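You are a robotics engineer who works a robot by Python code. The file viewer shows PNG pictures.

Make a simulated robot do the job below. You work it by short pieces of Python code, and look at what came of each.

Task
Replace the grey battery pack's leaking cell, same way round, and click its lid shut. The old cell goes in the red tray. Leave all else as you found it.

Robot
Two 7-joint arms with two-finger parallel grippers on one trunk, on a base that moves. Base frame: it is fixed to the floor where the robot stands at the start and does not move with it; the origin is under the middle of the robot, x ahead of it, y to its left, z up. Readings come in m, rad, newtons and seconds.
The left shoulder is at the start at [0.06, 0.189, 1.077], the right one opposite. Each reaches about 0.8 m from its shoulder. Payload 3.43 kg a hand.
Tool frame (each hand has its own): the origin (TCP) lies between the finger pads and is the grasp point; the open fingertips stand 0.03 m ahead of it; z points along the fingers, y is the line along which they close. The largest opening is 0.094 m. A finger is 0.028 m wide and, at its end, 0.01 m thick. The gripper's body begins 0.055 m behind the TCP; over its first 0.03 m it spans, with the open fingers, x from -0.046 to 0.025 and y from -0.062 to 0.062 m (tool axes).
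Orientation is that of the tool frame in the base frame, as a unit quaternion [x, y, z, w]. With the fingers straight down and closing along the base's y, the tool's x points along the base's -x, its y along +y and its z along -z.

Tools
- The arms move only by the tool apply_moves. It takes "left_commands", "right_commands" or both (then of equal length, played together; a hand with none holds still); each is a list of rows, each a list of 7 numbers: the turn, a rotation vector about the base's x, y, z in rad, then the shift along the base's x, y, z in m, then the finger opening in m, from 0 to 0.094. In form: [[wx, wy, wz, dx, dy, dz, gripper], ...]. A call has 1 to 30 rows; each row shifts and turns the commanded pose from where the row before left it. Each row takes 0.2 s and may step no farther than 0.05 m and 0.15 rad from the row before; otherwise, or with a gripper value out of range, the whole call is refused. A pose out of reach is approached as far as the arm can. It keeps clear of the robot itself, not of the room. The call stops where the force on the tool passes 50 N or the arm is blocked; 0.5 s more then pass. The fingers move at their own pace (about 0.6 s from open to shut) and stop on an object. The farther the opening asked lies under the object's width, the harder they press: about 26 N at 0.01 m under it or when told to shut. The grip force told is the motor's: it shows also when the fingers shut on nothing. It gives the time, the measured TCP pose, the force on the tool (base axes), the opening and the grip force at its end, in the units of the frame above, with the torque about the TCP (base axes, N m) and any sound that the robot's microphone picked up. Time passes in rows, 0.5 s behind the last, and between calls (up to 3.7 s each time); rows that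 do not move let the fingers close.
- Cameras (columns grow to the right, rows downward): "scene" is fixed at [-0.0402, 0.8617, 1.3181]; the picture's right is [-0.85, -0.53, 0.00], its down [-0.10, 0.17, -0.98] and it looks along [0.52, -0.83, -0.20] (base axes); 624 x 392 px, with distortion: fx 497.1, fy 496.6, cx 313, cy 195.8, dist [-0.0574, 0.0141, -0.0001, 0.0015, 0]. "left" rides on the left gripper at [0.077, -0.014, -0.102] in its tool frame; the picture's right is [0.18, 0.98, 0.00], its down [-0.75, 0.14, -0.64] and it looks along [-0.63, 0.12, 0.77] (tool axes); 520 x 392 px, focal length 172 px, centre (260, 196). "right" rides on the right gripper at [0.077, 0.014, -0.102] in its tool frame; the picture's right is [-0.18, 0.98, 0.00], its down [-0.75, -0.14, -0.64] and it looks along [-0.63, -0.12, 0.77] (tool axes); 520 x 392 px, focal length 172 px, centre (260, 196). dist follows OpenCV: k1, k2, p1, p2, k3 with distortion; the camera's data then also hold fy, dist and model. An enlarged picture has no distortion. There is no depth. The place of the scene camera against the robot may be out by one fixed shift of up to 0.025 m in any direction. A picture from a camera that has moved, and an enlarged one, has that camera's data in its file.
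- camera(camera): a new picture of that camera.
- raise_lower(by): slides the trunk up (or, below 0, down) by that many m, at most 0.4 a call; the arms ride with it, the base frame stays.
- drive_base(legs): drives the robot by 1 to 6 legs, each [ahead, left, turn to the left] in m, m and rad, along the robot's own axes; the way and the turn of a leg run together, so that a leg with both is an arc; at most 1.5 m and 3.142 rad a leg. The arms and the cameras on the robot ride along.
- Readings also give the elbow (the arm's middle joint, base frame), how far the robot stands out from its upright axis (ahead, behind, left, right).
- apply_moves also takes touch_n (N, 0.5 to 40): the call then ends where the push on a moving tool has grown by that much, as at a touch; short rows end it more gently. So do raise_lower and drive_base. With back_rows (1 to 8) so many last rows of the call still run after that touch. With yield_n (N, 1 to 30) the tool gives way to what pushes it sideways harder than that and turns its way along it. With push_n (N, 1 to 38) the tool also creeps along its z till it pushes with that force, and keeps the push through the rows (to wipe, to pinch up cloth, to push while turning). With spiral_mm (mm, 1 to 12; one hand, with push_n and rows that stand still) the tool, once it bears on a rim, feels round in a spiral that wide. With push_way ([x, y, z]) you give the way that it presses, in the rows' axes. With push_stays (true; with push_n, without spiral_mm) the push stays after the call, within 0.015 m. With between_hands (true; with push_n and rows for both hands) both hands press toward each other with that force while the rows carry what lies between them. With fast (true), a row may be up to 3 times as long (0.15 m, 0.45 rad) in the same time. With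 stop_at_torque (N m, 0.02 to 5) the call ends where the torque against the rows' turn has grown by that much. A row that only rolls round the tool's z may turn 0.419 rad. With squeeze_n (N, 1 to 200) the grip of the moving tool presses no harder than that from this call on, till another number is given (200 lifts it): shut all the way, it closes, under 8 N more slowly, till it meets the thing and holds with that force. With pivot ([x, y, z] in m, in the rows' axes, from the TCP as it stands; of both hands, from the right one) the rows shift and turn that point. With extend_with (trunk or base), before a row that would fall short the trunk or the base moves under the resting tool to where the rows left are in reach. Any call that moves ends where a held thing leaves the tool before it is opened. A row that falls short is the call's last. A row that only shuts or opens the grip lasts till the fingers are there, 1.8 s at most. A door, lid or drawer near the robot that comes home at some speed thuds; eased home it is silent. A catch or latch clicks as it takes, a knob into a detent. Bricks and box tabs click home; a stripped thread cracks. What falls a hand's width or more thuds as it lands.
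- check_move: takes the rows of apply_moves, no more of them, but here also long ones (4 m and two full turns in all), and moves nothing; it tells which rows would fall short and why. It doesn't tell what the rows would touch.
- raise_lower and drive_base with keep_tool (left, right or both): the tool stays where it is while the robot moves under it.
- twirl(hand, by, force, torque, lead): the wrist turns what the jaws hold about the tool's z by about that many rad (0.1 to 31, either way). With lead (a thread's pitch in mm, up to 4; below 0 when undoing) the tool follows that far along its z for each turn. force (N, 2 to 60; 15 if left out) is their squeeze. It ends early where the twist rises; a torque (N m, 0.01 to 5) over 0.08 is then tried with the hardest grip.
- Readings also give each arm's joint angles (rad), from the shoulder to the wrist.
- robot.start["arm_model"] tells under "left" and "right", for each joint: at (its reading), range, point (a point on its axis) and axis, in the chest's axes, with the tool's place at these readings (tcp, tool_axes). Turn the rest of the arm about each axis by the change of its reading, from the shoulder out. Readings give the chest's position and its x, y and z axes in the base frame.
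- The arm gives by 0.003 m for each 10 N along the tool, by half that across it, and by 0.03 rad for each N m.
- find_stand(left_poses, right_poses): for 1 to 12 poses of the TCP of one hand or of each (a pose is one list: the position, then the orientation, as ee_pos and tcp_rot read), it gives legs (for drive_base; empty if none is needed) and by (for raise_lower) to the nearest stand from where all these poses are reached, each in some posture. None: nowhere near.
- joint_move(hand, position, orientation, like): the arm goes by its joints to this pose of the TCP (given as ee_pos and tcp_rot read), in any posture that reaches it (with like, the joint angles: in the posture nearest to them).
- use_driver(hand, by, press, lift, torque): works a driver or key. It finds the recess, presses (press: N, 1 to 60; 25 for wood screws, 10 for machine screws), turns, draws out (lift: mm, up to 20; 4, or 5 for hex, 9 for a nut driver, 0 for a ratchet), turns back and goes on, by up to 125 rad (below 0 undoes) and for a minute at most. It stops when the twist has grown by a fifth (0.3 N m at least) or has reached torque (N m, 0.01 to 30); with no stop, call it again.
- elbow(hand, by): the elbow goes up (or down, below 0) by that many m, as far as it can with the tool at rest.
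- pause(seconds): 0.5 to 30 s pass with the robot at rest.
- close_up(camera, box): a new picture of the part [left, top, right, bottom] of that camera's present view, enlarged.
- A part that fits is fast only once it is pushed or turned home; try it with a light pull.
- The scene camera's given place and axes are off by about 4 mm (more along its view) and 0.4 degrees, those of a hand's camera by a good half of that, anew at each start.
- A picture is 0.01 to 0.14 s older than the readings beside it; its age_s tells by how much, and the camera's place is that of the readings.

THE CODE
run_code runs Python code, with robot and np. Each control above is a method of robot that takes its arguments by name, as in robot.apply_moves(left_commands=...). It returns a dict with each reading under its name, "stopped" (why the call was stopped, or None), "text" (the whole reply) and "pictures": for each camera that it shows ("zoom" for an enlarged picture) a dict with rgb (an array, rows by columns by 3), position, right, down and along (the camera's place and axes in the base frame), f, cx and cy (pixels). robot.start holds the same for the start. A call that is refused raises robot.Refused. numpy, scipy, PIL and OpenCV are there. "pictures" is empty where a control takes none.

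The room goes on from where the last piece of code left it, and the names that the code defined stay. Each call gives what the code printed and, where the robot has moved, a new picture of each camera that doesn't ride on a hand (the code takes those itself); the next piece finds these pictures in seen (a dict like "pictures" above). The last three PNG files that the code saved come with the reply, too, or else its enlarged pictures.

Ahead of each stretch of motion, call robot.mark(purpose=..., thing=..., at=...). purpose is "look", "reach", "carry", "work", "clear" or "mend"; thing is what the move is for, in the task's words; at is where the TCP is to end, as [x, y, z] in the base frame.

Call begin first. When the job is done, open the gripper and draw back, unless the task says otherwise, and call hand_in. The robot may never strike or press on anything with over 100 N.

Request:
begin()

```text
The code runs in /workdir/runs/start0.
time: 0.0
left_ee_pos: [0.4056, 0.0811, 1.0327]
left_tcp_rot: [0.0, 1.0, 0.001, -0.001]
left_contact_force: [-0.1, 0.3, -1.0]
left_moment: [-0.01, 0.0, 0.0]
left_width: 0.094
left_gripper_force: 0.1
left_joint angles: [-0.3, 0.19, 0.183, 1.815, 0.0, 0.953, 0.3]
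left_elbow: [0.1744, 0.1507, 1.3672]
right_ee_pos: [0.3485, -0.2236, 0.947]
right_tcp_rot: [0.0, 1.0, 0.001, 0.0]
right_contact_force: [0.1, 0.0, -0.3]
right_moment: [-0.03, 0.01, 0.03]
right_width: 0.0941
right_gripper_force: 0.1
right_joint angles: [0.119, 0.145, 0.267, 2.18, 0.0, 0.55, -0.119]
right_elbow: [0.1766, -0.2017, 1.365]
trunk travel left (down, up): [-0.649, 0.341]
robot x, y, heading: [0.0018, 0.0002, 0.001]
stands out: [0.455, 0.264, 0.27, 0.285]
chest position: [0.0005, -0.0004, 1.0759]
chest axes: [[1.0, 0.0, -0.0012], [0.0, 1.0, 0.0004], [0.0012, -0.0004, 1.0]]
at 0 s; pictures: scene
```

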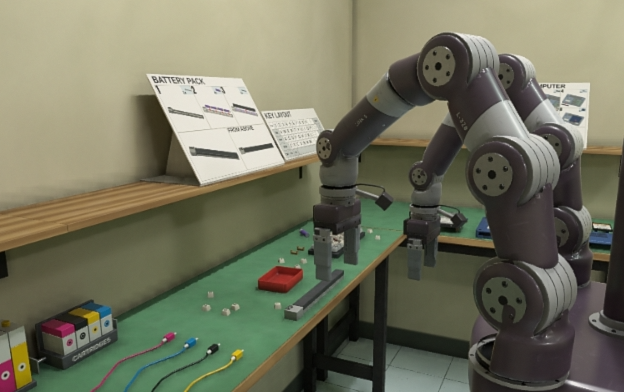

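```python
from PIL import Image
import json
print({k:(v if k!='pictures' else list(v)) for k,v in robot.start.items() if k!='text'})
def save(p,name,scale=1):
    im=Image.fromarray(np.asarray(p['rgb']).astype(np.uint8))
    if scale!=1: im=im.resize((int(im.width*scale),int(im.height*scale)),Image.LANCZOS)
    im.save(name)
z=robot.close_up(camera='scene',box=[140,65,300,190]); print(z['text'],z['pictures']['zoom']['rgb'].shape)
save(z['pictures']['zoom'],'z1.png',1.5)
l=robot.camera(camera='left');r=robot.camera(camera='right')
L0=l['pictures']['left'];R0=r['pictures']['right']
save(L0,'l.png',2);save(R0,'r.png',2)
print({k:v for k,v in L0.items() if k!='rgb'})
```

```text
{'stopped': None, 'time': 0.0, 'left_ee_pos': [0.4056, 0.0811, 1.0327], 'left_tcp_rot': [0.0, 1.0, 0.001, -0.001], 'left_contact_force': [-0.1, 0.3, -1.0], 'left_moment': [-0.01, 0.0, 0.0], 'left_width': 0.094, 'left_gripper_force': 0.1, 'left_joint angles': [-0.3, 0.19, 0.183, 1.815, 0.0, 0.953, 0.3], 'left_elbow': [0.1744, 0.1507, 1.3672], 'right_ee_pos': [0.3485, -0.2236, 0.947], 'right_tcp_rot': [0.0, 1.0, 0.001, 0.0], 'right_contact_force': [0.1, 0.0, -0.3], 'right_moment': [-0.03, 0.01, 0.03], 'right_width': 0.0941, 'right_gripper_force': 0.1, 'right_joint angles': [0.119, 0.145, 0.267, 2.18, 0.0, 0.55, -0.119], 'right_elbow': [0.1766, -0.2017, 1.365], 'trunk travel left (down, up)': [-0.649, 0.341], 'robot x, y, heading': [0.0018, 0.0002, 0.001], 'stands out': [0.455, 0.264, 0.27, 0.285], 'chest position': [0.0005, -0.0004, 1.0759], 'chest axes': [[1.0, 0.0, -0.0012], [0.0, 1.0, 0.0004], [0.0012, -0.0004, 1.0]], 'pictures': ['scene', 'right', 'left'], 'arm_model': {'left': {'at': [-0.30072, 0.19059, 0.18274, 1.81532, 0.00017, 0.95295, 0.30037], 'range': [[-2.25147, 2.25147], [-0.31416, 2.70526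], [-0.45379, 1.65806], [0.03491, 2.56563], [-2.86234, 2.86234], [-2.00713, 0.95993], [-3.00197, 3.00197]], 'point': [[0.0589, 0.1892, -0.0996], [0.0588, 0.1892, 0.0004], [0.0873, 0.1804, 0.1563], [0.1733, 0.1537, 0.2916], [0.2599, 0.1268, 0.2698], [0.4032, 0.0824, 0.1635], [0.4033, 0.0824, 0.0935]], 'axis': [[-0.0012, 0.0004, 1.0], [0.2962, 0.9551, 0.0], [0.2962, 0.9551, 0.0], [0.2962, 0.9551, 0.0], [-0.7792, 0.2416, 0.5783], [0.2961, 0.9552, -0.0002], [-0.0011, 0.0005, 1.0]], 'slides': [False, False, False, False, False, False, False], 'tcp': [0.4035, 0.0823, -0.0415], 'tool_axes': [[-1.0, 0.0001, -0.0011], [0.0001, 1.0, -0.0005], [0.0011, -0.0005, -1.0]]}, 'right': {'at': [0.11886, 0.14521, 0.26756, 2.17939, 0.0, 0.54943, -0.11886], 'range': [[-2.25147, 2.25147], [-0.31416, 2.70526], [-0.45379, 1.65806], [0.03491, 2.56563], [-2.86234, 2.86234], [-2.00713, 0.95993], [-3.00197, 3.00197]], 'point': [[0.0589, -0.1885, -0.0995], [0.0588, -0.1884, 0.0005], [0.0814, -0.1911, 0.1577], [0.176, -0.2024, 0.2893], [0.2503, -0.2112, 0.2337], [0.3459, -0.2227, 0.0769], [0.3459, -0.2227, 0.0069]], 'axis': [[0.0012, -0.0004, -1.0], [0.1185, 0.993, -0.0002], [0.1185, 0.993, -0.0002], [0.1185, 0.993, -0.0002], [0.5195, -0.0622, -0.8522], [0.1186, 0.9929, -0.0002], [0.0012, -0.0003, -1.0]], 'slides': [False, False, False, False, False, False, False], 'tcp': [0.3461, -0.2228, -0.1281], 'tool_axes': [[-1.0, 0.0, -0.0012], [0.0, 1.0, -0.0003], [0.0012, -0.0003, -1.0]]}}}
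3.07 times; it has an f, cx and cy of its own (388, 624, 3)
{'position': array([0.3295, 0.0681, 1.1357]), 'right': array([-0.1843,  0.9828,  0.0014]), 'down': array([0.7549, 0.1406, 0.6406]), 'along': array([ 0.6294,  0.1191, -0.7678]), 'f': 172.2, 'cx': 260.0, 'cy': 196.0, 'age_s': 0.046}
at 0 s; pictures: z1.png, l.png, r.png
```

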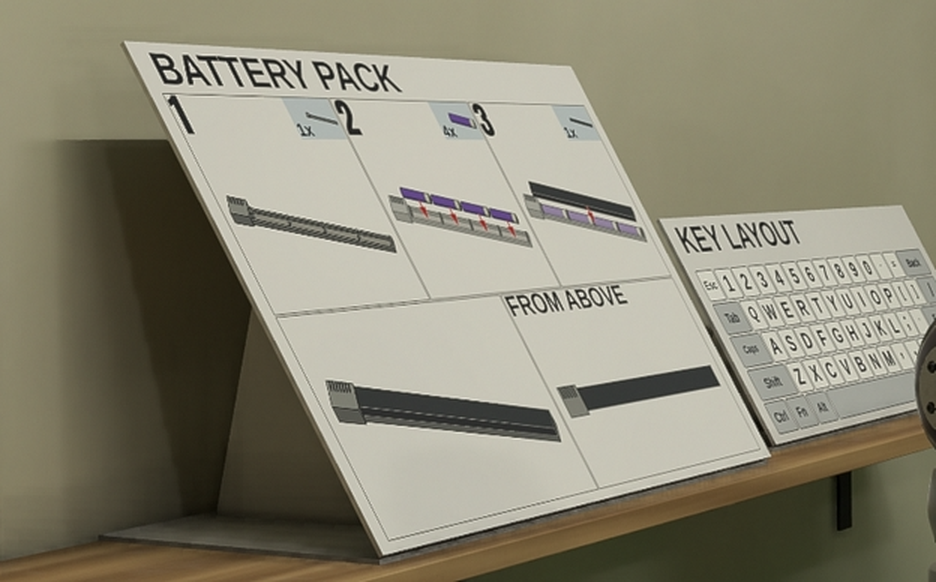

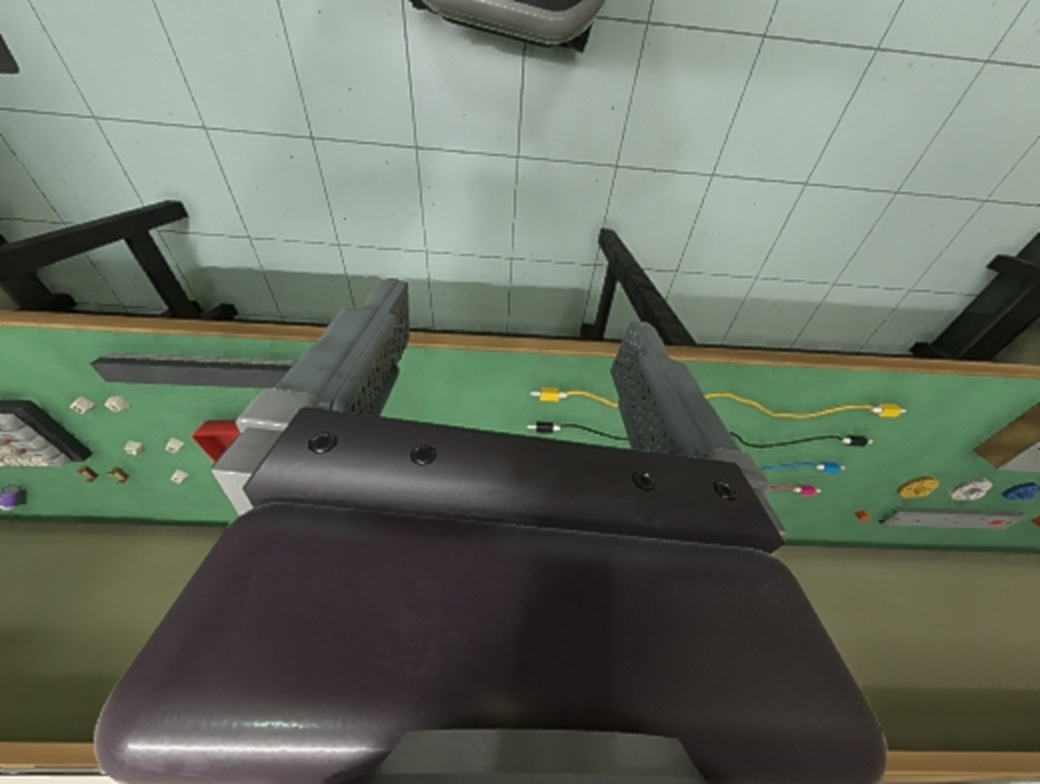

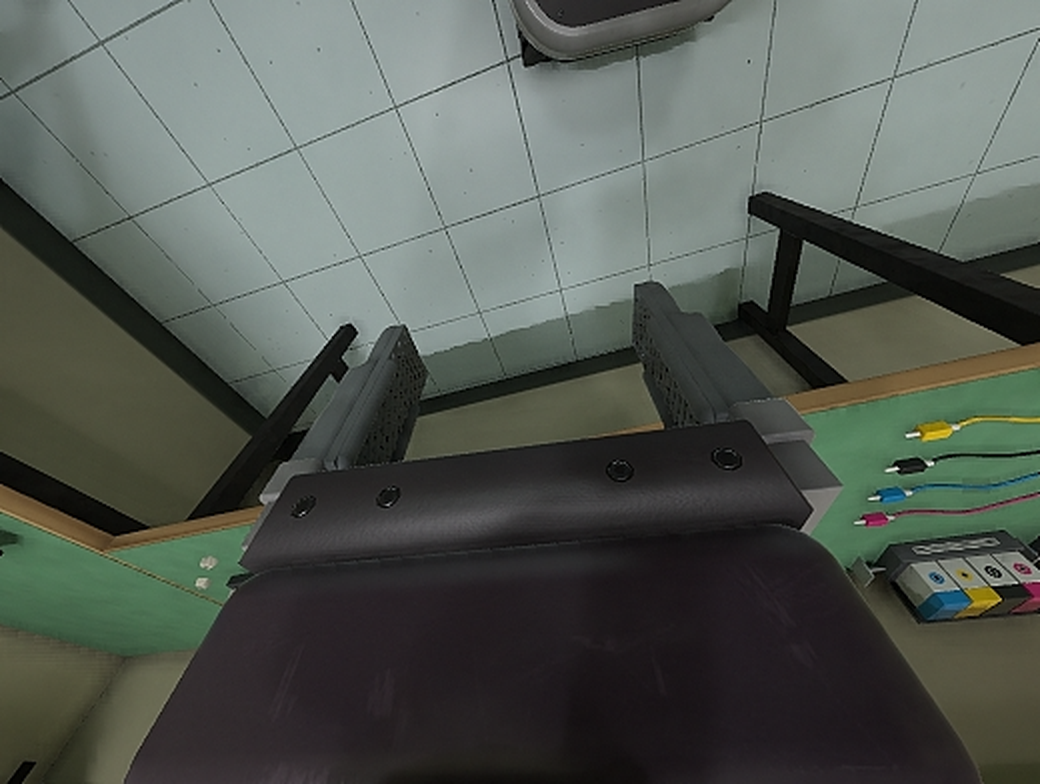

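```python
def zoom(cam,box,name,scale=1.6):
    z=robot.close_up(camera=cam,box=box)
    p=z['pictures']['zoom']; save(p,name,scale); return p
Z1=zoom('scene',[250,255,354,325],'z1.png')
Z2=zoom('scene',[280,205,400,285],'z2.png')
Z3=zoom('scene',[160,85,264,150],'z3.png')
print({k:v for k,v in robot.start['pictures']['scene'].items() if k!='rgb'})
print({k:v for k,v in Z1.items() if k!='rgb'})
```

```text
{'position': array([-0.0402,  0.8617,  1.3181]), 'right': array([-0.848 , -0.5301,  0.    ]), 'down': array([-0.1045,  0.1672, -0.9804]), 'along': array([ 0.5196, -0.8313, -0.1972]), 'f': 497.1, 'cx': 313.0, 'cy': 195.8, 'fy': 496.6, 'dist': array([-0.0574,  0.0141, -0.0001,  0.0015,  0.    ]), 'model': 'radial', 'age_s': 0.104}
{'position': array([-0.0402,  0.8617,  1.3181]), 'right': array([-0.848 , -0.5301,  0.    ]), 'down': array([-0.1045,  0.1672, -0.9804]), 'along': array([ 0.5196, -0.8313, -0.1972]), 'f': 2730.2, 'cx': 373.1, 'cy': -326.0, 'age_s': 0.104}
at 0 s; pictures: z1.png, z2.png, z3.png
```

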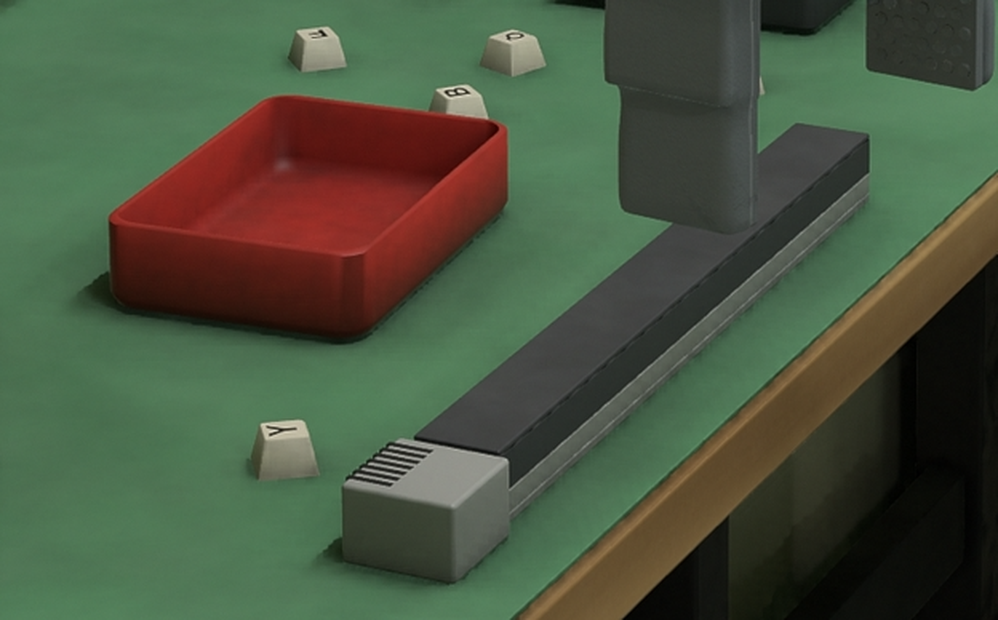

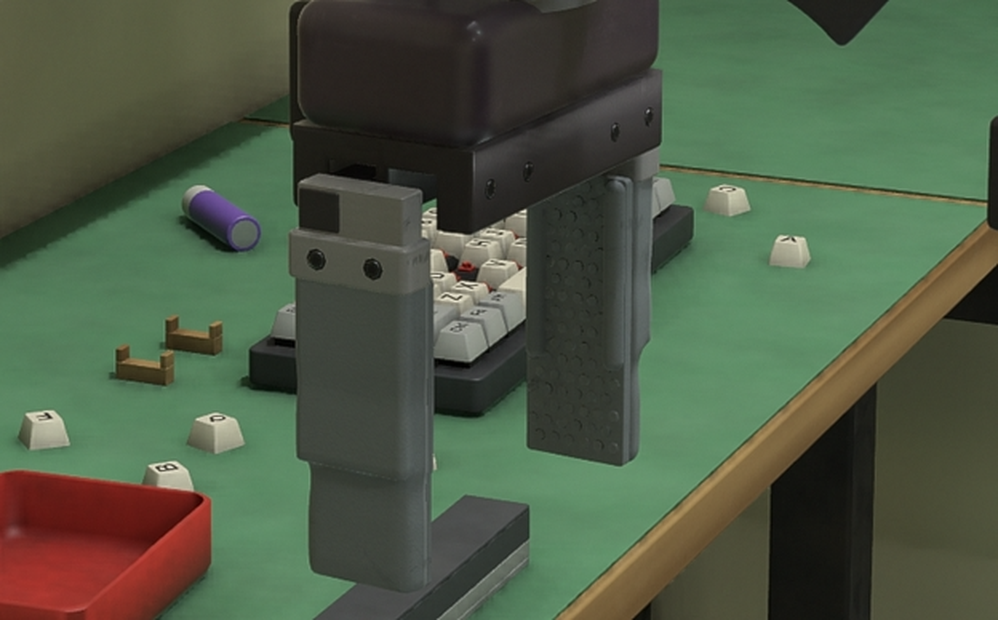

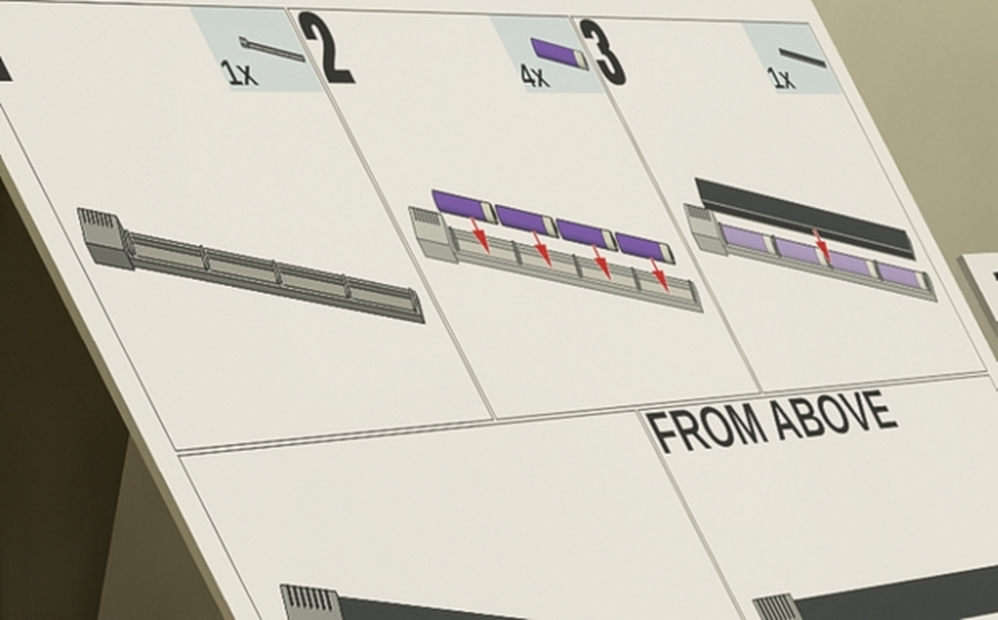

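```python
ZL1=zoom('left',[0,150,160,270],'z1.png',2)
Z4=zoom('scene',[424,130,624,290],'z2.png')
ZL2=zoom('left',[360,170,520,290],'z3.png',2)
print({k:v for k,v in ZL1.items() if k!='rgb'}, ZL1['rgb'].shape)
```

```text
{'position': array([0.3295, 0.0681, 1.1357]), 'right': array([-0.1843,  0.9828,  0.0014]), 'down': array([0.7549, 0.1406, 0.6406]), 'along': array([ 0.6294,  0.1191, -0.7678]), 'f': 559.6, 'cx': 845.0, 'cy': 150.5, 'age_s': 0.046} (392, 520, 3)
at 0 s; pictures: z1.png, z2.png, z3.png
```

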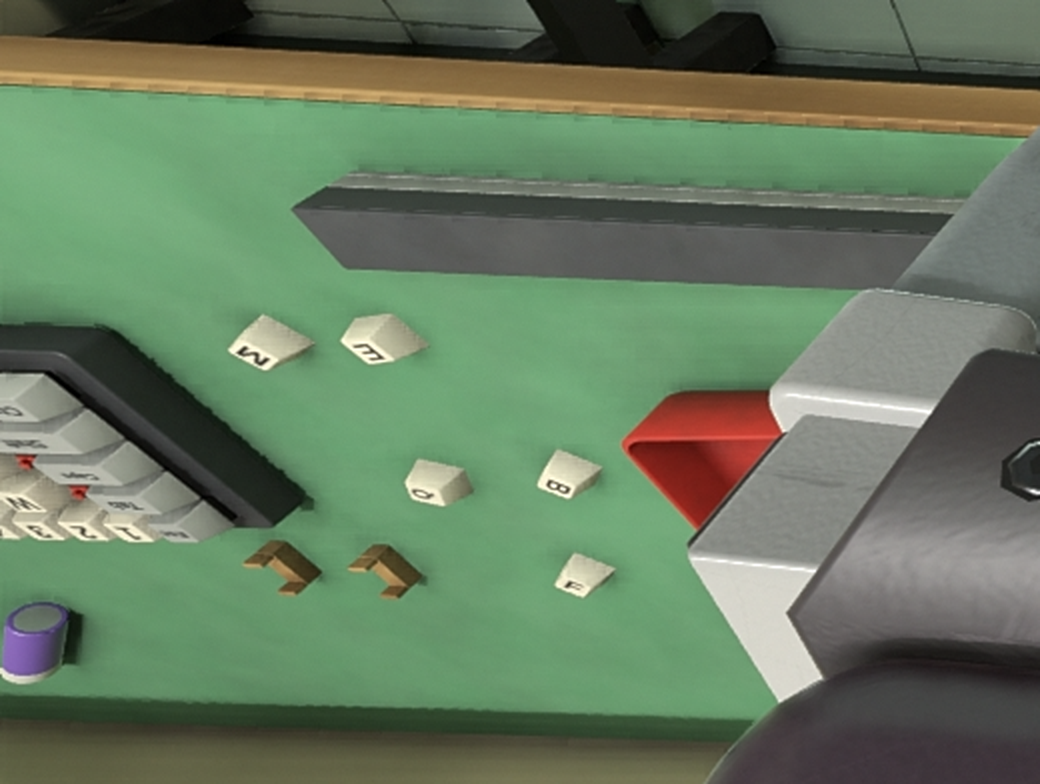

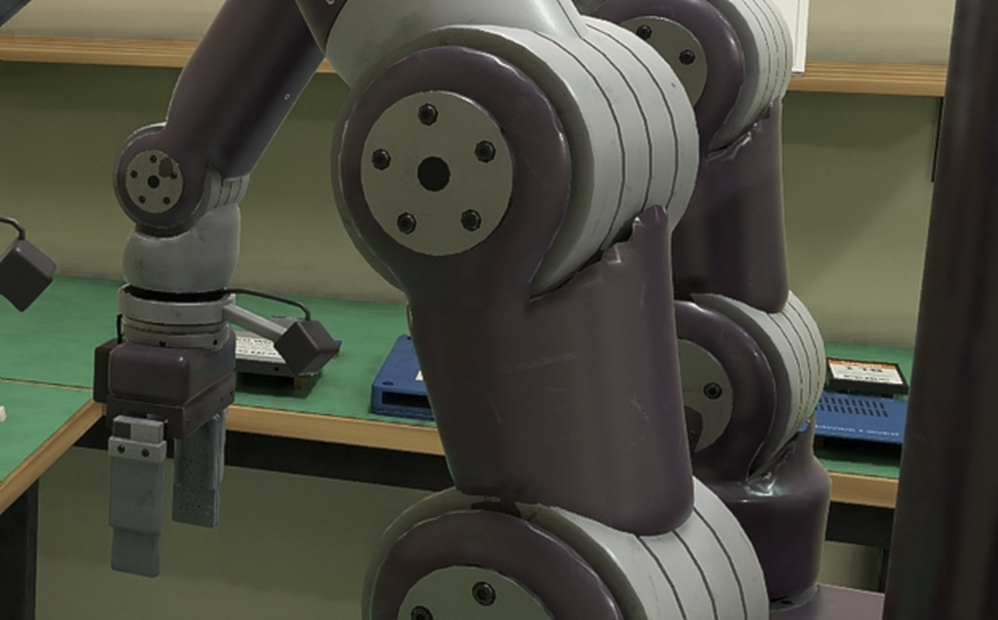

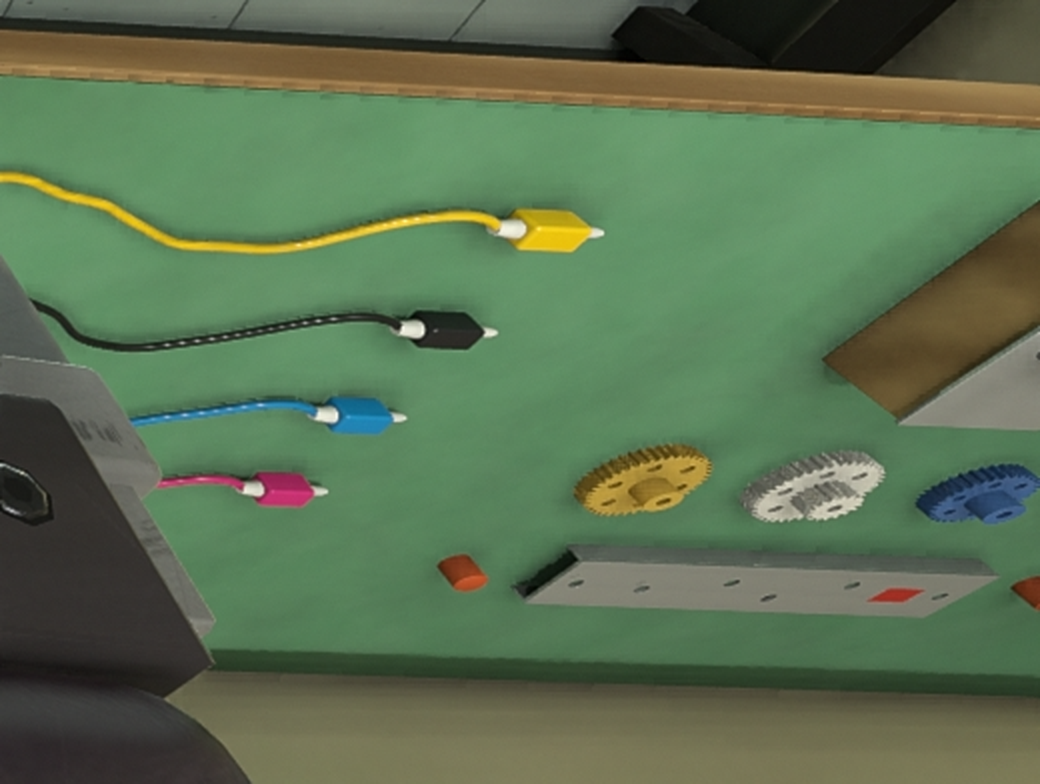

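```python
def ray(p,u,v,s=1):
    u=(u+0.5)/s-0.5 if False else u/s; v=v/s
    d=p['along']+p['right']*(u-p['cx'])/p['f']+p['down']*(v-p['cy'])/p.get('fy',p['f'])
    return np.array(p['position'],float), d/np.linalg.norm(d)
def tri(*rays):
    A=np.zeros((3,3));b=np.zeros(3)
    for o,d in rays:
        M=np.eye(3)-np.outer(d,d);A+=M;b+=M@o
    x=np.linalg.solve(A,b)
    return x,[np.linalg.norm(np.cross(x-o,d)) for o,d in rays]
def onz(r,z):
    o,d=r;return o+d*(z-o[2])/d[2]
def proj(p,x,s=1):
    d=np.array(x)-p['position'];zz=d@p['along']
    return np.array([(p['cx']+p['f']*(d@p['right'])/zz)*s,(p['cy']+p.get('fy',p['f'])*(d@p['down'])/zz)*s])
np.set_printoptions(precision=4,suppress=True)
for n,a,b in [('F',(Z1,318,35),(573,587)),('Q',(Z1,513,37),(422,495)),('B',(Z1,457,92),(557,487)),('lidfar back',(Z1,797,124),(344,267)),('lidfar front',(Z1,869,134),(293,209)),('cell',(Z2,243,233),(38,618)),('tray far front corner',(Z1,503,125),(626,443)),('body bottom',(Z1,868,205),(352,172))]:
    print(n,tri(ray(*a,1.6),ray(ZL1,*b,2)))
```

```text
F (array([ 0.8444, -0.3579,  0.8177]), [np.float64(0.006992776964090648), np.float64(0.006992776964090452)])
Q (array([ 0.7843, -0.3925,  0.8178]), [np.float64(0.00744890056410474), np.float64(0.007448900564104847)])
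B (array([ 0.7713, -0.3368,  0.8158]), [np.float64(0.007293149684838597), np.float64(0.007293149684838643)])
lidfar back (array([ 0.6475, -0.3523,  0.8219]), [np.float64(0.008285920873987104), np.float64(0.008285920873987006)])
lidfar front (array([ 0.6236, -0.3573,  0.8209]), [np.float64(0.00863353030647909), np.float64(0.008633530306479408)])
cell (array([ 0.8954, -0.5903,  0.8311]), [np.float64(0.005323273426778736), np.float64(0.005323273426778677)])
tray far front corner (array([ 0.7141, -0.2778,  0.8326]), [np.float64(0.007493789985525844), np.float64(0.007493789985525782)])
body bottom (array([ 0.6296, -0.3672,  0.7915]), [np.float64(0.009055235329194418), np.float64(0.009055235329194684)])
at 0 s; pictures: none, as the robot has not moved
```

```python
ZA=zoom('scene',[285,220,389,285],'z1.png',2)
ZB=zoom('scene',[370,220,474,285],'z2.png',2)
from PIL import ImageDraw
def overlay(p,pts,name,s=2,col='red',lines=None):
    im=Image.fromarray(np.asarray(p['rgb']).astype(np.uint8)); im=im.resize((int(im.width*s),int(im.height*s)),Image.LANCZOS)
    d=ImageDraw.Draw(im)
    for x in pts:
        u,v=proj(p,x,s); d.ellipse([u-2,v-2,u+2,v+2],fill=col)
    for a,b in (lines or []):
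        d.line([tuple(proj(p,a,s)),tuple(proj(p,b,s))],fill='yellow',width=1)
    im.save(name)
def tips(c):
    return [np.array(c)+[sx*0.014,sy*w,-0.03] for sx in(-1,1) for sy in(-1,1) for w in (0.047,0.057)]
tl=tips(robot.start['left_ee_pos']);tr=tips(robot.start['right_ee_pos'])
overlay(ZA,tl,'z1.png');overlay(ZB,tr,'z2.png')
for x in tl: print(x,proj(ZA,x,2))
for x in tr: print(x,proj(ZB,x,2))
```

```text
[0.3916 0.0341 1.0027] [777.8171 474.2088]
[0.3916 0.0241 1.0027] [805.9638 457.7109]
[0.3916 0.1281 1.0027] [487.7198 644.2462]
[0.3916 0.1381 1.0027] [453.854  664.0962]
[0.4196 0.0341 1.0027] [629.5116 445.5187]
[0.4196 0.0241 1.0027] [658.4839 429.5005]
[0.4196 0.1281 1.0027] [331.3257 610.3793]
[0.4196 0.1381 1.0027] [296.5654 629.5975]
[ 0.3345 -0.2706  0.917 ] [695.3963 510.4741]
[ 0.3345 -0.2806  0.917 ] [711.5807 497.0241]
[ 0.3345 -0.1766  0.917 ] [531.6937 646.5173]
[ 0.3345 -0.1666  0.917 ] [512.9445 662.0986]
[ 0.3625 -0.2706  0.917 ] [565.7186 487.0554]
[ 0.3625 -0.2806  0.917 ] [582.5837 473.9208]
[ 0.3625 -0.1766  0.917 ] [395.2842 619.7905]
[ 0.3625 -0.1666  0.917 ] [375.7816 634.9792]
at 0 s; pictures: z1.png, z2.png
```

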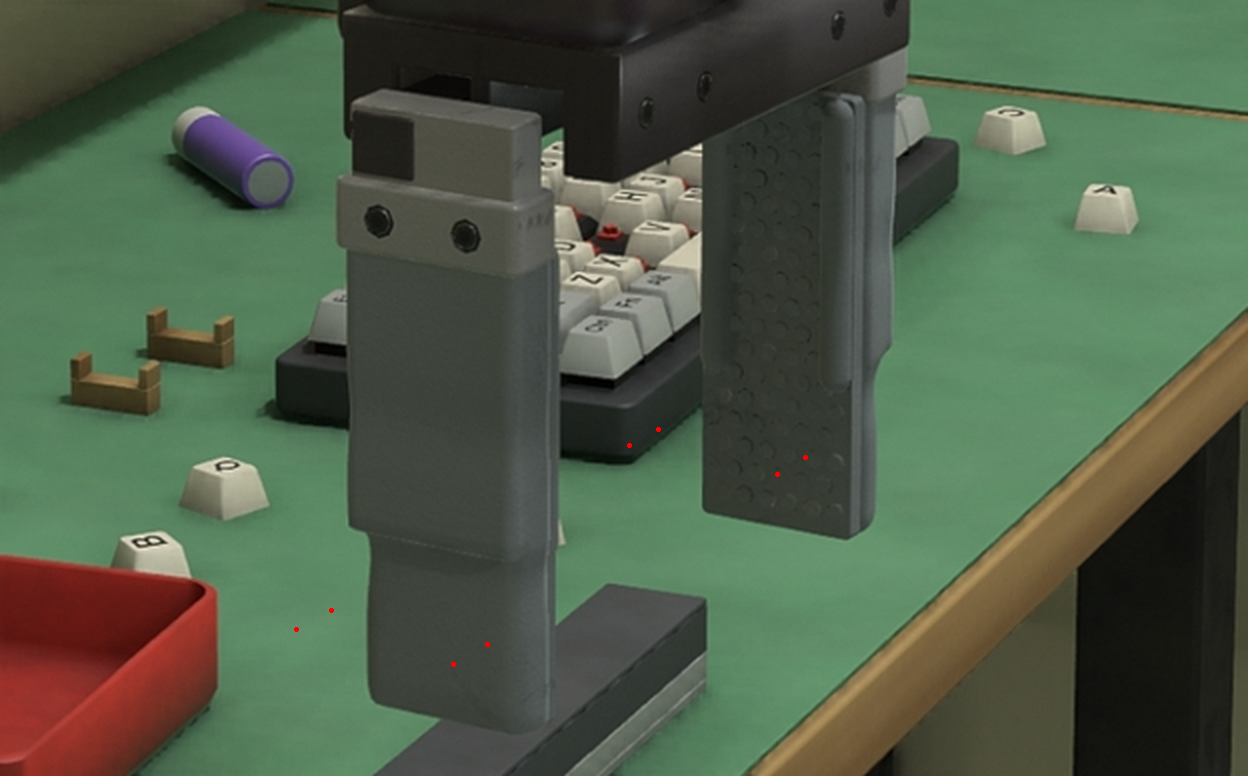

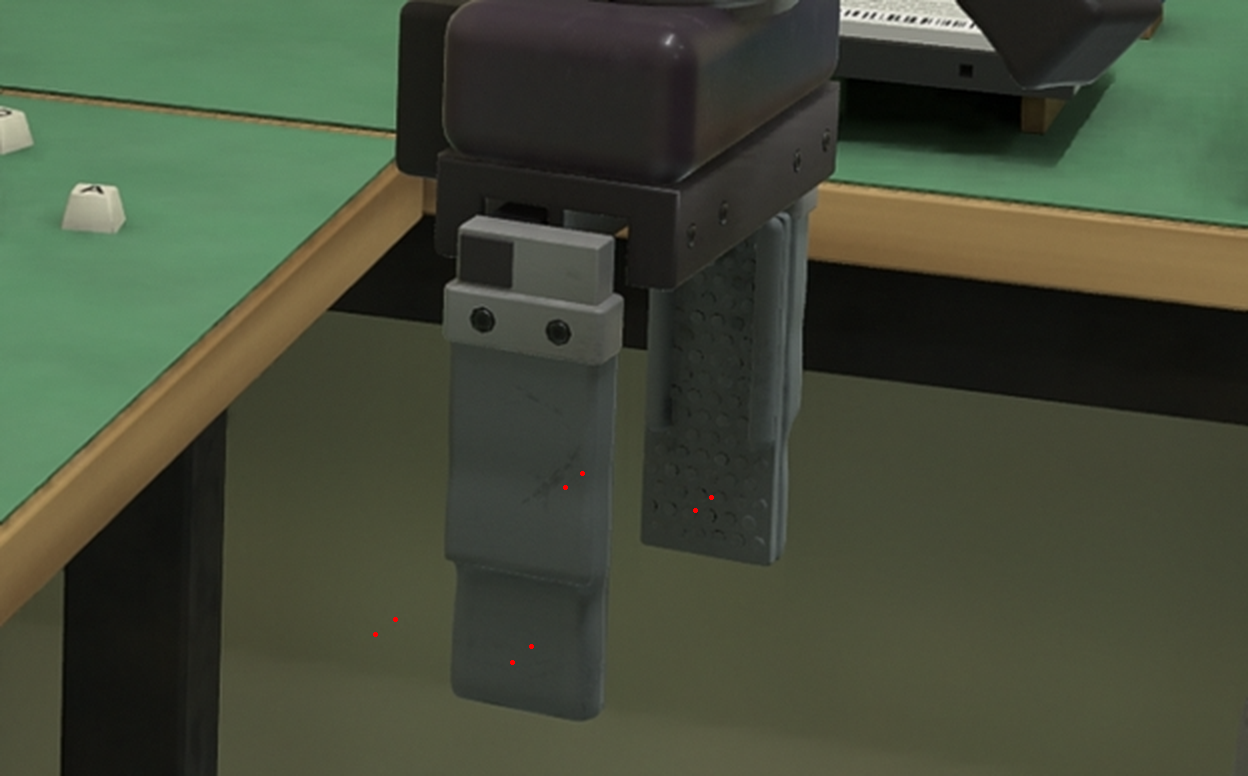

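```python
from scipy.optimize import least_squares
from scipy.spatial.transform import Rotation as Rot
obs=[(ZA,(850,540),[0.3916,0.0341,1.0027]),(ZA,(703,512),[0.4196,0.0341,1.0027]),(ZA,(368,700),[0.4196,0.1381,1.0027]),(ZA,(525,736),[0.3916,0.1381,1.0027]),
(ZB,(771,566),[0.3345,-0.2706,0.917]),(ZB,(641,543),[0.3625,-0.2706,0.917]),(ZB,(451,694),[0.3625,-0.1666,0.917]),(ZB,(588,722),[0.3345,-0.1666,0.917])]
pairs=[('F',(Z1,318,35),(573,587)),('Q',(Z1,513,37),(422,495)),('B',(Z1,457,92),(557,487)),('lidfar back',(Z1,797,124),(344,267)),('lidfar front',(Z1,869,134),(293,209)),('cell',(Z2,243,233),(38,618)),('tray far front corner',(Z1,503,125),(626,443))]
def adj(p,x):
    q=dict(p);R=Rot.from_rotvec(x[3:6])
    q['position']=p['position']+x[:3]
    for k in('right','down','along'):q[k]=R.apply(p[k])
    return q
def res(x):
    r=[]
    for p,uv,X in obs: r+=list((proj(adj(p,x),X,2)-uv)/4)
    for n,a,b in pairs:
        o1,d1=ray(adj(a[0],x),a[1],a[2],1.6);o2,d2=ray(adj(ZL1,x[6:]),*b,2)
        nn=np.cross(d1,d2);r.append((o1-o2)@nn/np.linalg.norm(nn)/0.001)
    r+=list(x[:3]/0.015)+list(x[3:6]/0.005)+list(x[6:9]/0.0015)+list(x[9:]/0.003)
    return r
s=least_squares(res,np.zeros(12));print(s.x,np.array(s.fun))
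SC=s.x[:6];LC=s.x[6:]
for n,a,b in pairs+[('body bottom',(Z1,868,205),(352,172))]: print(n,tri(ray(adj(a[0],SC),a[1],a[2],1.6),ray(adj(ZL1,LC),*b,2)))
```

```text
[ 0.0117 -0.0077  0.0074  0.      0.0014  0.0063 -0.0003 -0.0002  0.0003
 -0.0032 -0.0011  0.0004] [ 0.4529 -0.0016 -0.4524 -0.6323 -0.1696  0.3123  0.5353  0.4952  0.0081
 -0.0868 -0.3976 -0.5219 -0.2989 -0.0155  0.2715  0.15   -0.8288 -0.3996
  0.0096  0.1937 -0.2687  1.194   0.1153  0.7798 -0.5134  0.4942  0.0021
  0.2773  1.2541 -0.1954 -0.1291  0.1855 -1.0724 -0.3728  0.1199]
F (array([ 0.8734, -0.3794,  0.8104]), [np.float64(0.0004144122592968791), np.float64(0.00041441225929705157)])
Q (array([ 0.8121, -0.4159,  0.8102]), [np.float64(0.0001998038101943565), np.float64(0.00019980381019445344)])
B (array([ 0.7945, -0.3538,  0.8107]), [np.float64(4.802226656953662e-06), np.float64(4.802226657028114e-06)])
lidfar back (array([ 0.6592, -0.3574,  0.824 ]), [np.float64(9.682856292438391e-05), np.float64(9.682856292434822e-05)])
lidfar front (array([ 0.6319, -0.3573,  0.8259]), [np.float64(0.00013435216421021895), np.float64(0.0001343521642101633)])
cell (array([ 0.9543, -0.6559,  0.8102]), [np.float64(0.0005970234383581916), np.float64(0.0005970234383582367)])
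tray far front corner (array([ 0.7322, -0.2894,  0.8301]), [np.float64(5.766734057317735e-05), np.float64(5.7667340573151964e-05)])
body bottom (array([ 0.6365, -0.365 ,  0.7979]), [np.float64(0.0005265126355318549), np.float64(0.0005265126355322129)])
at 0 s; pictures: none, as the robot has not moved
```

```python
z1=adj(Z1,SC);za=adj(ZA,SC);zb=adj(ZB,SC)
for n,uv,z in [('lid near back',(415,438),.825),('lid near front',(500,453),.825),('lid far back',(797,124),.825),('lid far front',(869,134),.825),('head bottom front near',(454,583),.80),('head bottom back near',(343,561),.80),('head bottom front far',(510,530),.8),('head top front near',(455,504),.825),('Y',(283,430),.81),('tray near front bottom',(352,341),.80),('tray near back bottom',(113,303),.80),('tray far front b',(507,205),.8),('tray top nf',(352,255),.83),('tray top nb',(110,218),.83),('tray top fb',(275,96),.83),('tray top ff',(505,124),.83),('edge',(520,615),.8),('edge',(995,172),.8)]:
    print(n,onz(ray(z1,*uv,1.6),z))
for n,uv,z in [('cell near',(268,181),.809),('cell far',(193,130),.809),('A',(1105,190),.81),('C',(1010,113),.81),('rest1',(115,408),.8),('rest2',(190,362),.8),('kbd fl',(625,462),.8),('kbd bl',(277,415),.8),('kbd fr',(958,190),.8),('back edge',(0,135),.8),('back edge',(260,8),.8)]:
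    print(n,onz(ray(za,*uv,2),z))
print('corner',onz(ray(zb,425,135,2),.8), onz(ray(zb,1240,226,2),.8),onz(ray(zb,830,182,2),.8))
zl=adj(ZL1,LC)
for n,uv,z in [('M',(253,356),.81),('E',(368,352),.81),('cell far',(25,665),.809),('cell near',(38,618),.809)]: print(n,onz(ray(zl,*uv,2),z))
Z5=zoom('scene',[280,285,330,325],'z1.png',1.6)
Z6=zoom('scene',[180,130,284,175],'z2.png',2)
Z7=zoom('scene',[195,98,265,125],'z3.png',2)
```

```text
lid near back [ 0.6209 -0.0774  0.825 ]
lid near front [ 0.5955 -0.0818  0.825 ]
lid far back [ 0.6579 -0.355   0.825 ]
lid far front [ 0.6329 -0.3595  0.825 ]
head bottom front near [ 0.5905 -0.0517  0.8   ]
head bottom back near [ 0.6236 -0.0466  0.8   ]
head bottom front far [ 0.5959 -0.0873  0.8   ]
head top front near [ 0.5875 -0.048   0.825 ]
Y [ 0.6754 -0.0895  0.81  ]
tray near front bottom [ 0.7107 -0.1728  0.8   ]
tray near back bottom [ 0.7917 -0.1573  0.8   ]
tray far front b [ 0.7345 -0.295   0.8   ]
tray top nf [ 0.7074 -0.1688  0.83  ]
tray top nb [ 0.789  -0.1535  0.83  ]
tray top fb [ 0.813  -0.2722  0.83  ]
tray top ff [ 0.7325 -0.2909  0.83  ]
edge [ 0.565  -0.0453  0.8   ]
edge [ 0.6117 -0.4103  0.8   ]
cell near [ 0.9568 -0.6603  0.809 ]
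cell far [ 1.0105 -0.6978  0.809 ]
A [ 0.7273 -0.7908  0.81  ]
C [ 0.793  -0.8576  0.81  ]
rest1 [ 0.8832 -0.4675  0.8   ]
rest2 [ 0.889  -0.5144  0.8   ]
kbd fl [ 0.7377 -0.504   0.8   ]
kbd bl [ 0.8411 -0.4869  0.8   ]
kbd fr [ 0.7817 -0.7972  0.8   ]
back edge [ 1.079  -0.6852  0.8   ]
back edge [ 1.0995 -0.8745  0.8   ]
corner [ 0.6761 -0.9419  0.8   ] [ 0.4182 -0.9797  0.8   ] [ 0.5437 -0.9591  0.8   ]
M [ 0.7311 -0.4378  0.81  ]
E [ 0.7202 -0.3916  0.81  ]
cell far [ 1.0055 -0.6957  0.809 ]
cell near [ 0.9553 -0.6574  0.809 ]
at 0 s; pictures: z1.png, z2.png, z3.png
```

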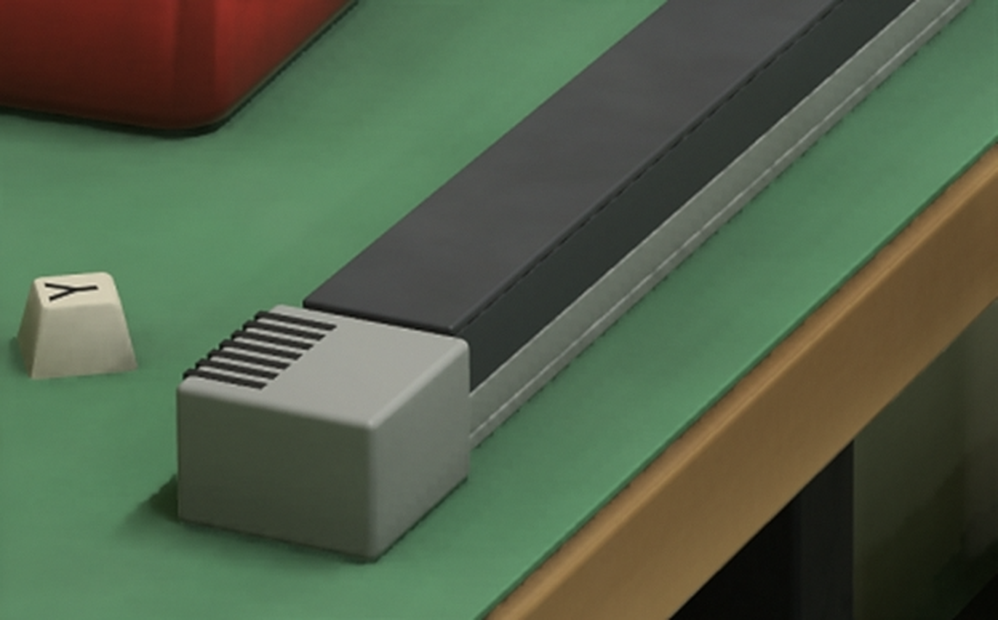

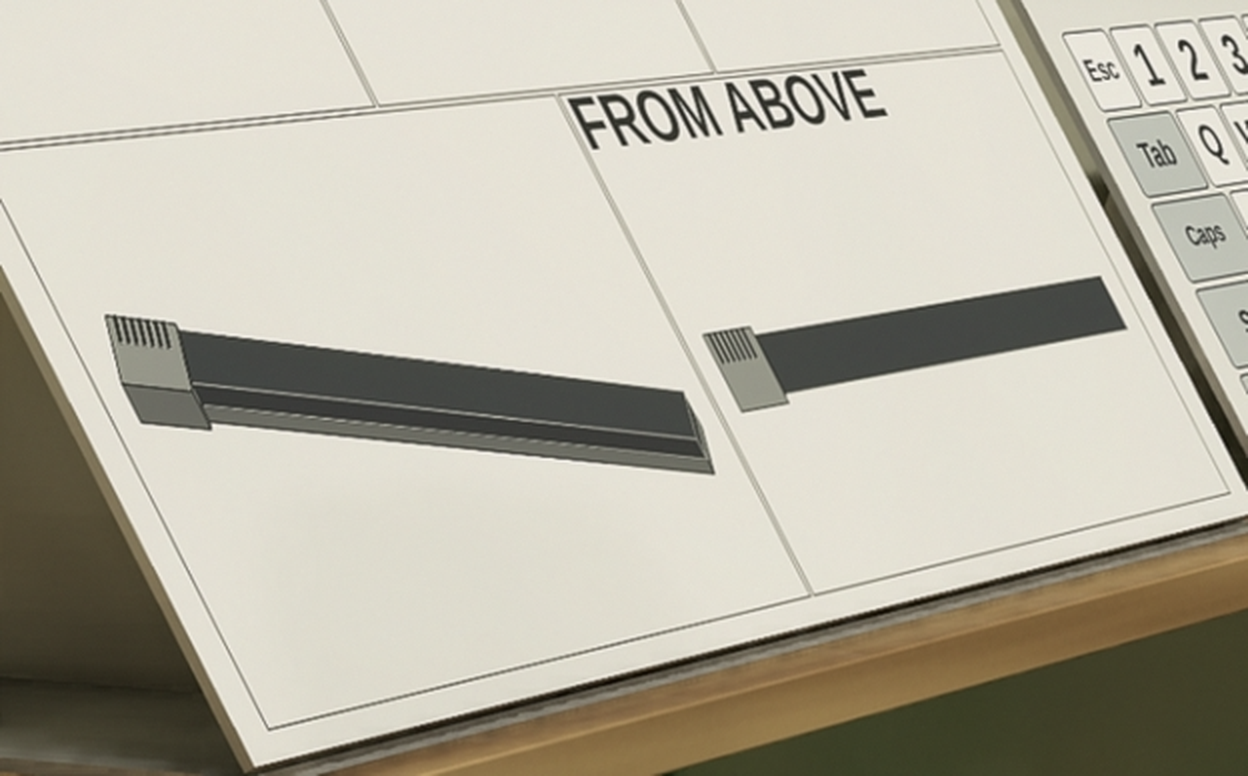

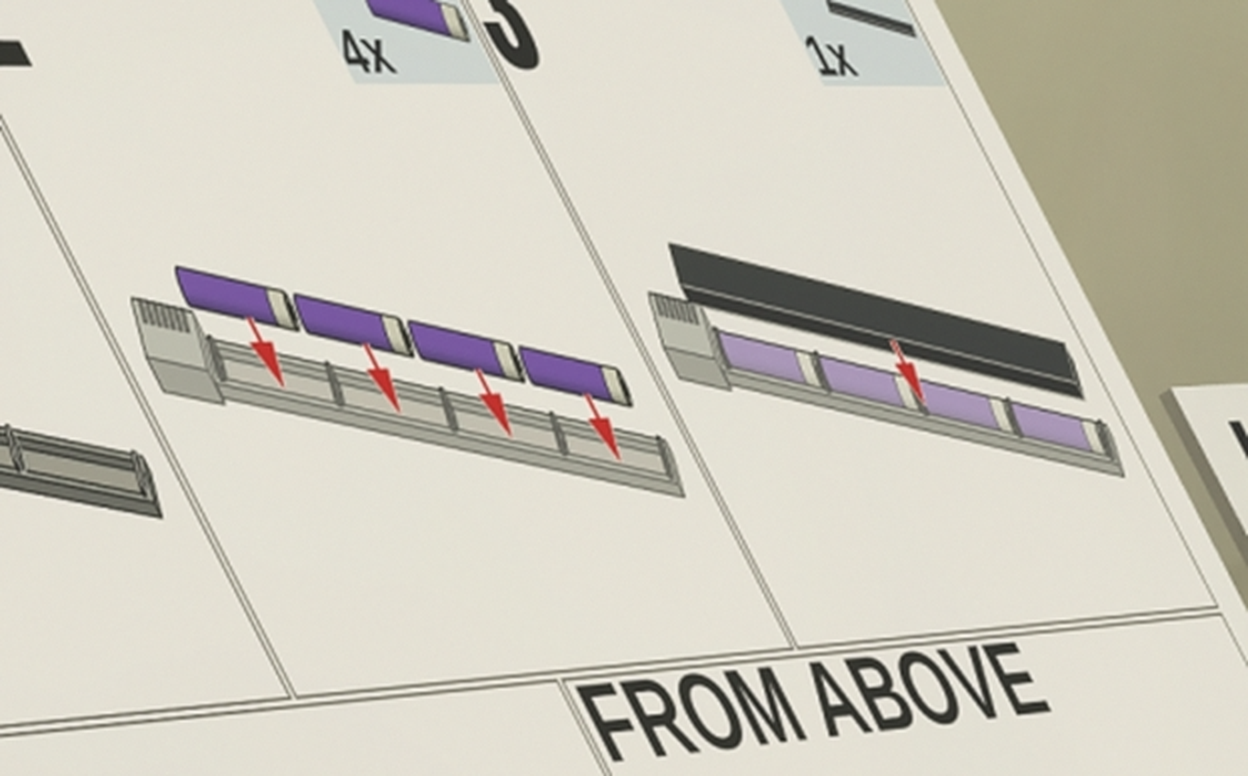

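```python
TH=np.radians(7.55);N=np.array([np.cos(TH),np.sin(TH),0]);T=np.array([-np.sin(TH),np.cos(TH),0]);UP=np.array([0,0,1.])
def B(p):return np.array([np.dot(p,N),np.dot(p,T),p[2]])
def W(n,t,z):return n*N+t*T+z*UP
S1=zoom('scene',[0,100,330,300],'z1.png',2)
S2=zoom('scene',[270,200,580,392],'z2.png',2)
S3=zoom('scene',[290,222,322,244],'z3.png',1.5)
l0=adj(L0,LC)
for n,uv,z in [('base front',(560,45),.1),('base front',(560,45),.2),('wheel',(585,50),0),('foot',(605,230),.03),('foot',(178,203),.03),('foot back',(590,335),.03),('foot back',(205,310),.03)]: print(n,onz(ray(l0,*uv,2),z),B(onz(ray(l0,*uv,2),z)))
print(tri(ray(l0,606,231,2),ray(R0,760,195,2)),tri(ray(l0,178,203,2),ray(R0,350,325,2)))
```

```text
base front [0.2185 0.1317 0.1   ] [0.2339 0.1018 0.1   ]
base front [0.2292 0.1255 0.2   ] [0.2437 0.0943 0.2   ]
wheel [0.205  0.1976 0.    ] [0.2292 0.169  0.    ]
foot [0.567 0.37  0.03 ] [0.6107 0.2923 0.03  ]
foot [ 0.7249 -0.8601  0.03  ] [ 0.6056 -0.9479  0.03  ]
foot back [0.9213 0.4386 0.03  ] [0.9709 0.3138 0.03  ]
foot back [ 1.0754 -0.9149  0.03  ] [ 0.9459 -1.0483  0.03  ]
(array([0.5684, 0.3767, 0.0218]), [np.float64(0.0024756836698209776), np.float64(0.0024756836698210387)]) (array([ 0.738 , -0.8933, -0.0111]), [np.float64(0.0015933780998256498), np.float64(0.0015933780998259523)])
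at 0 s; pictures: z1.png, z2.png, z3.png
```

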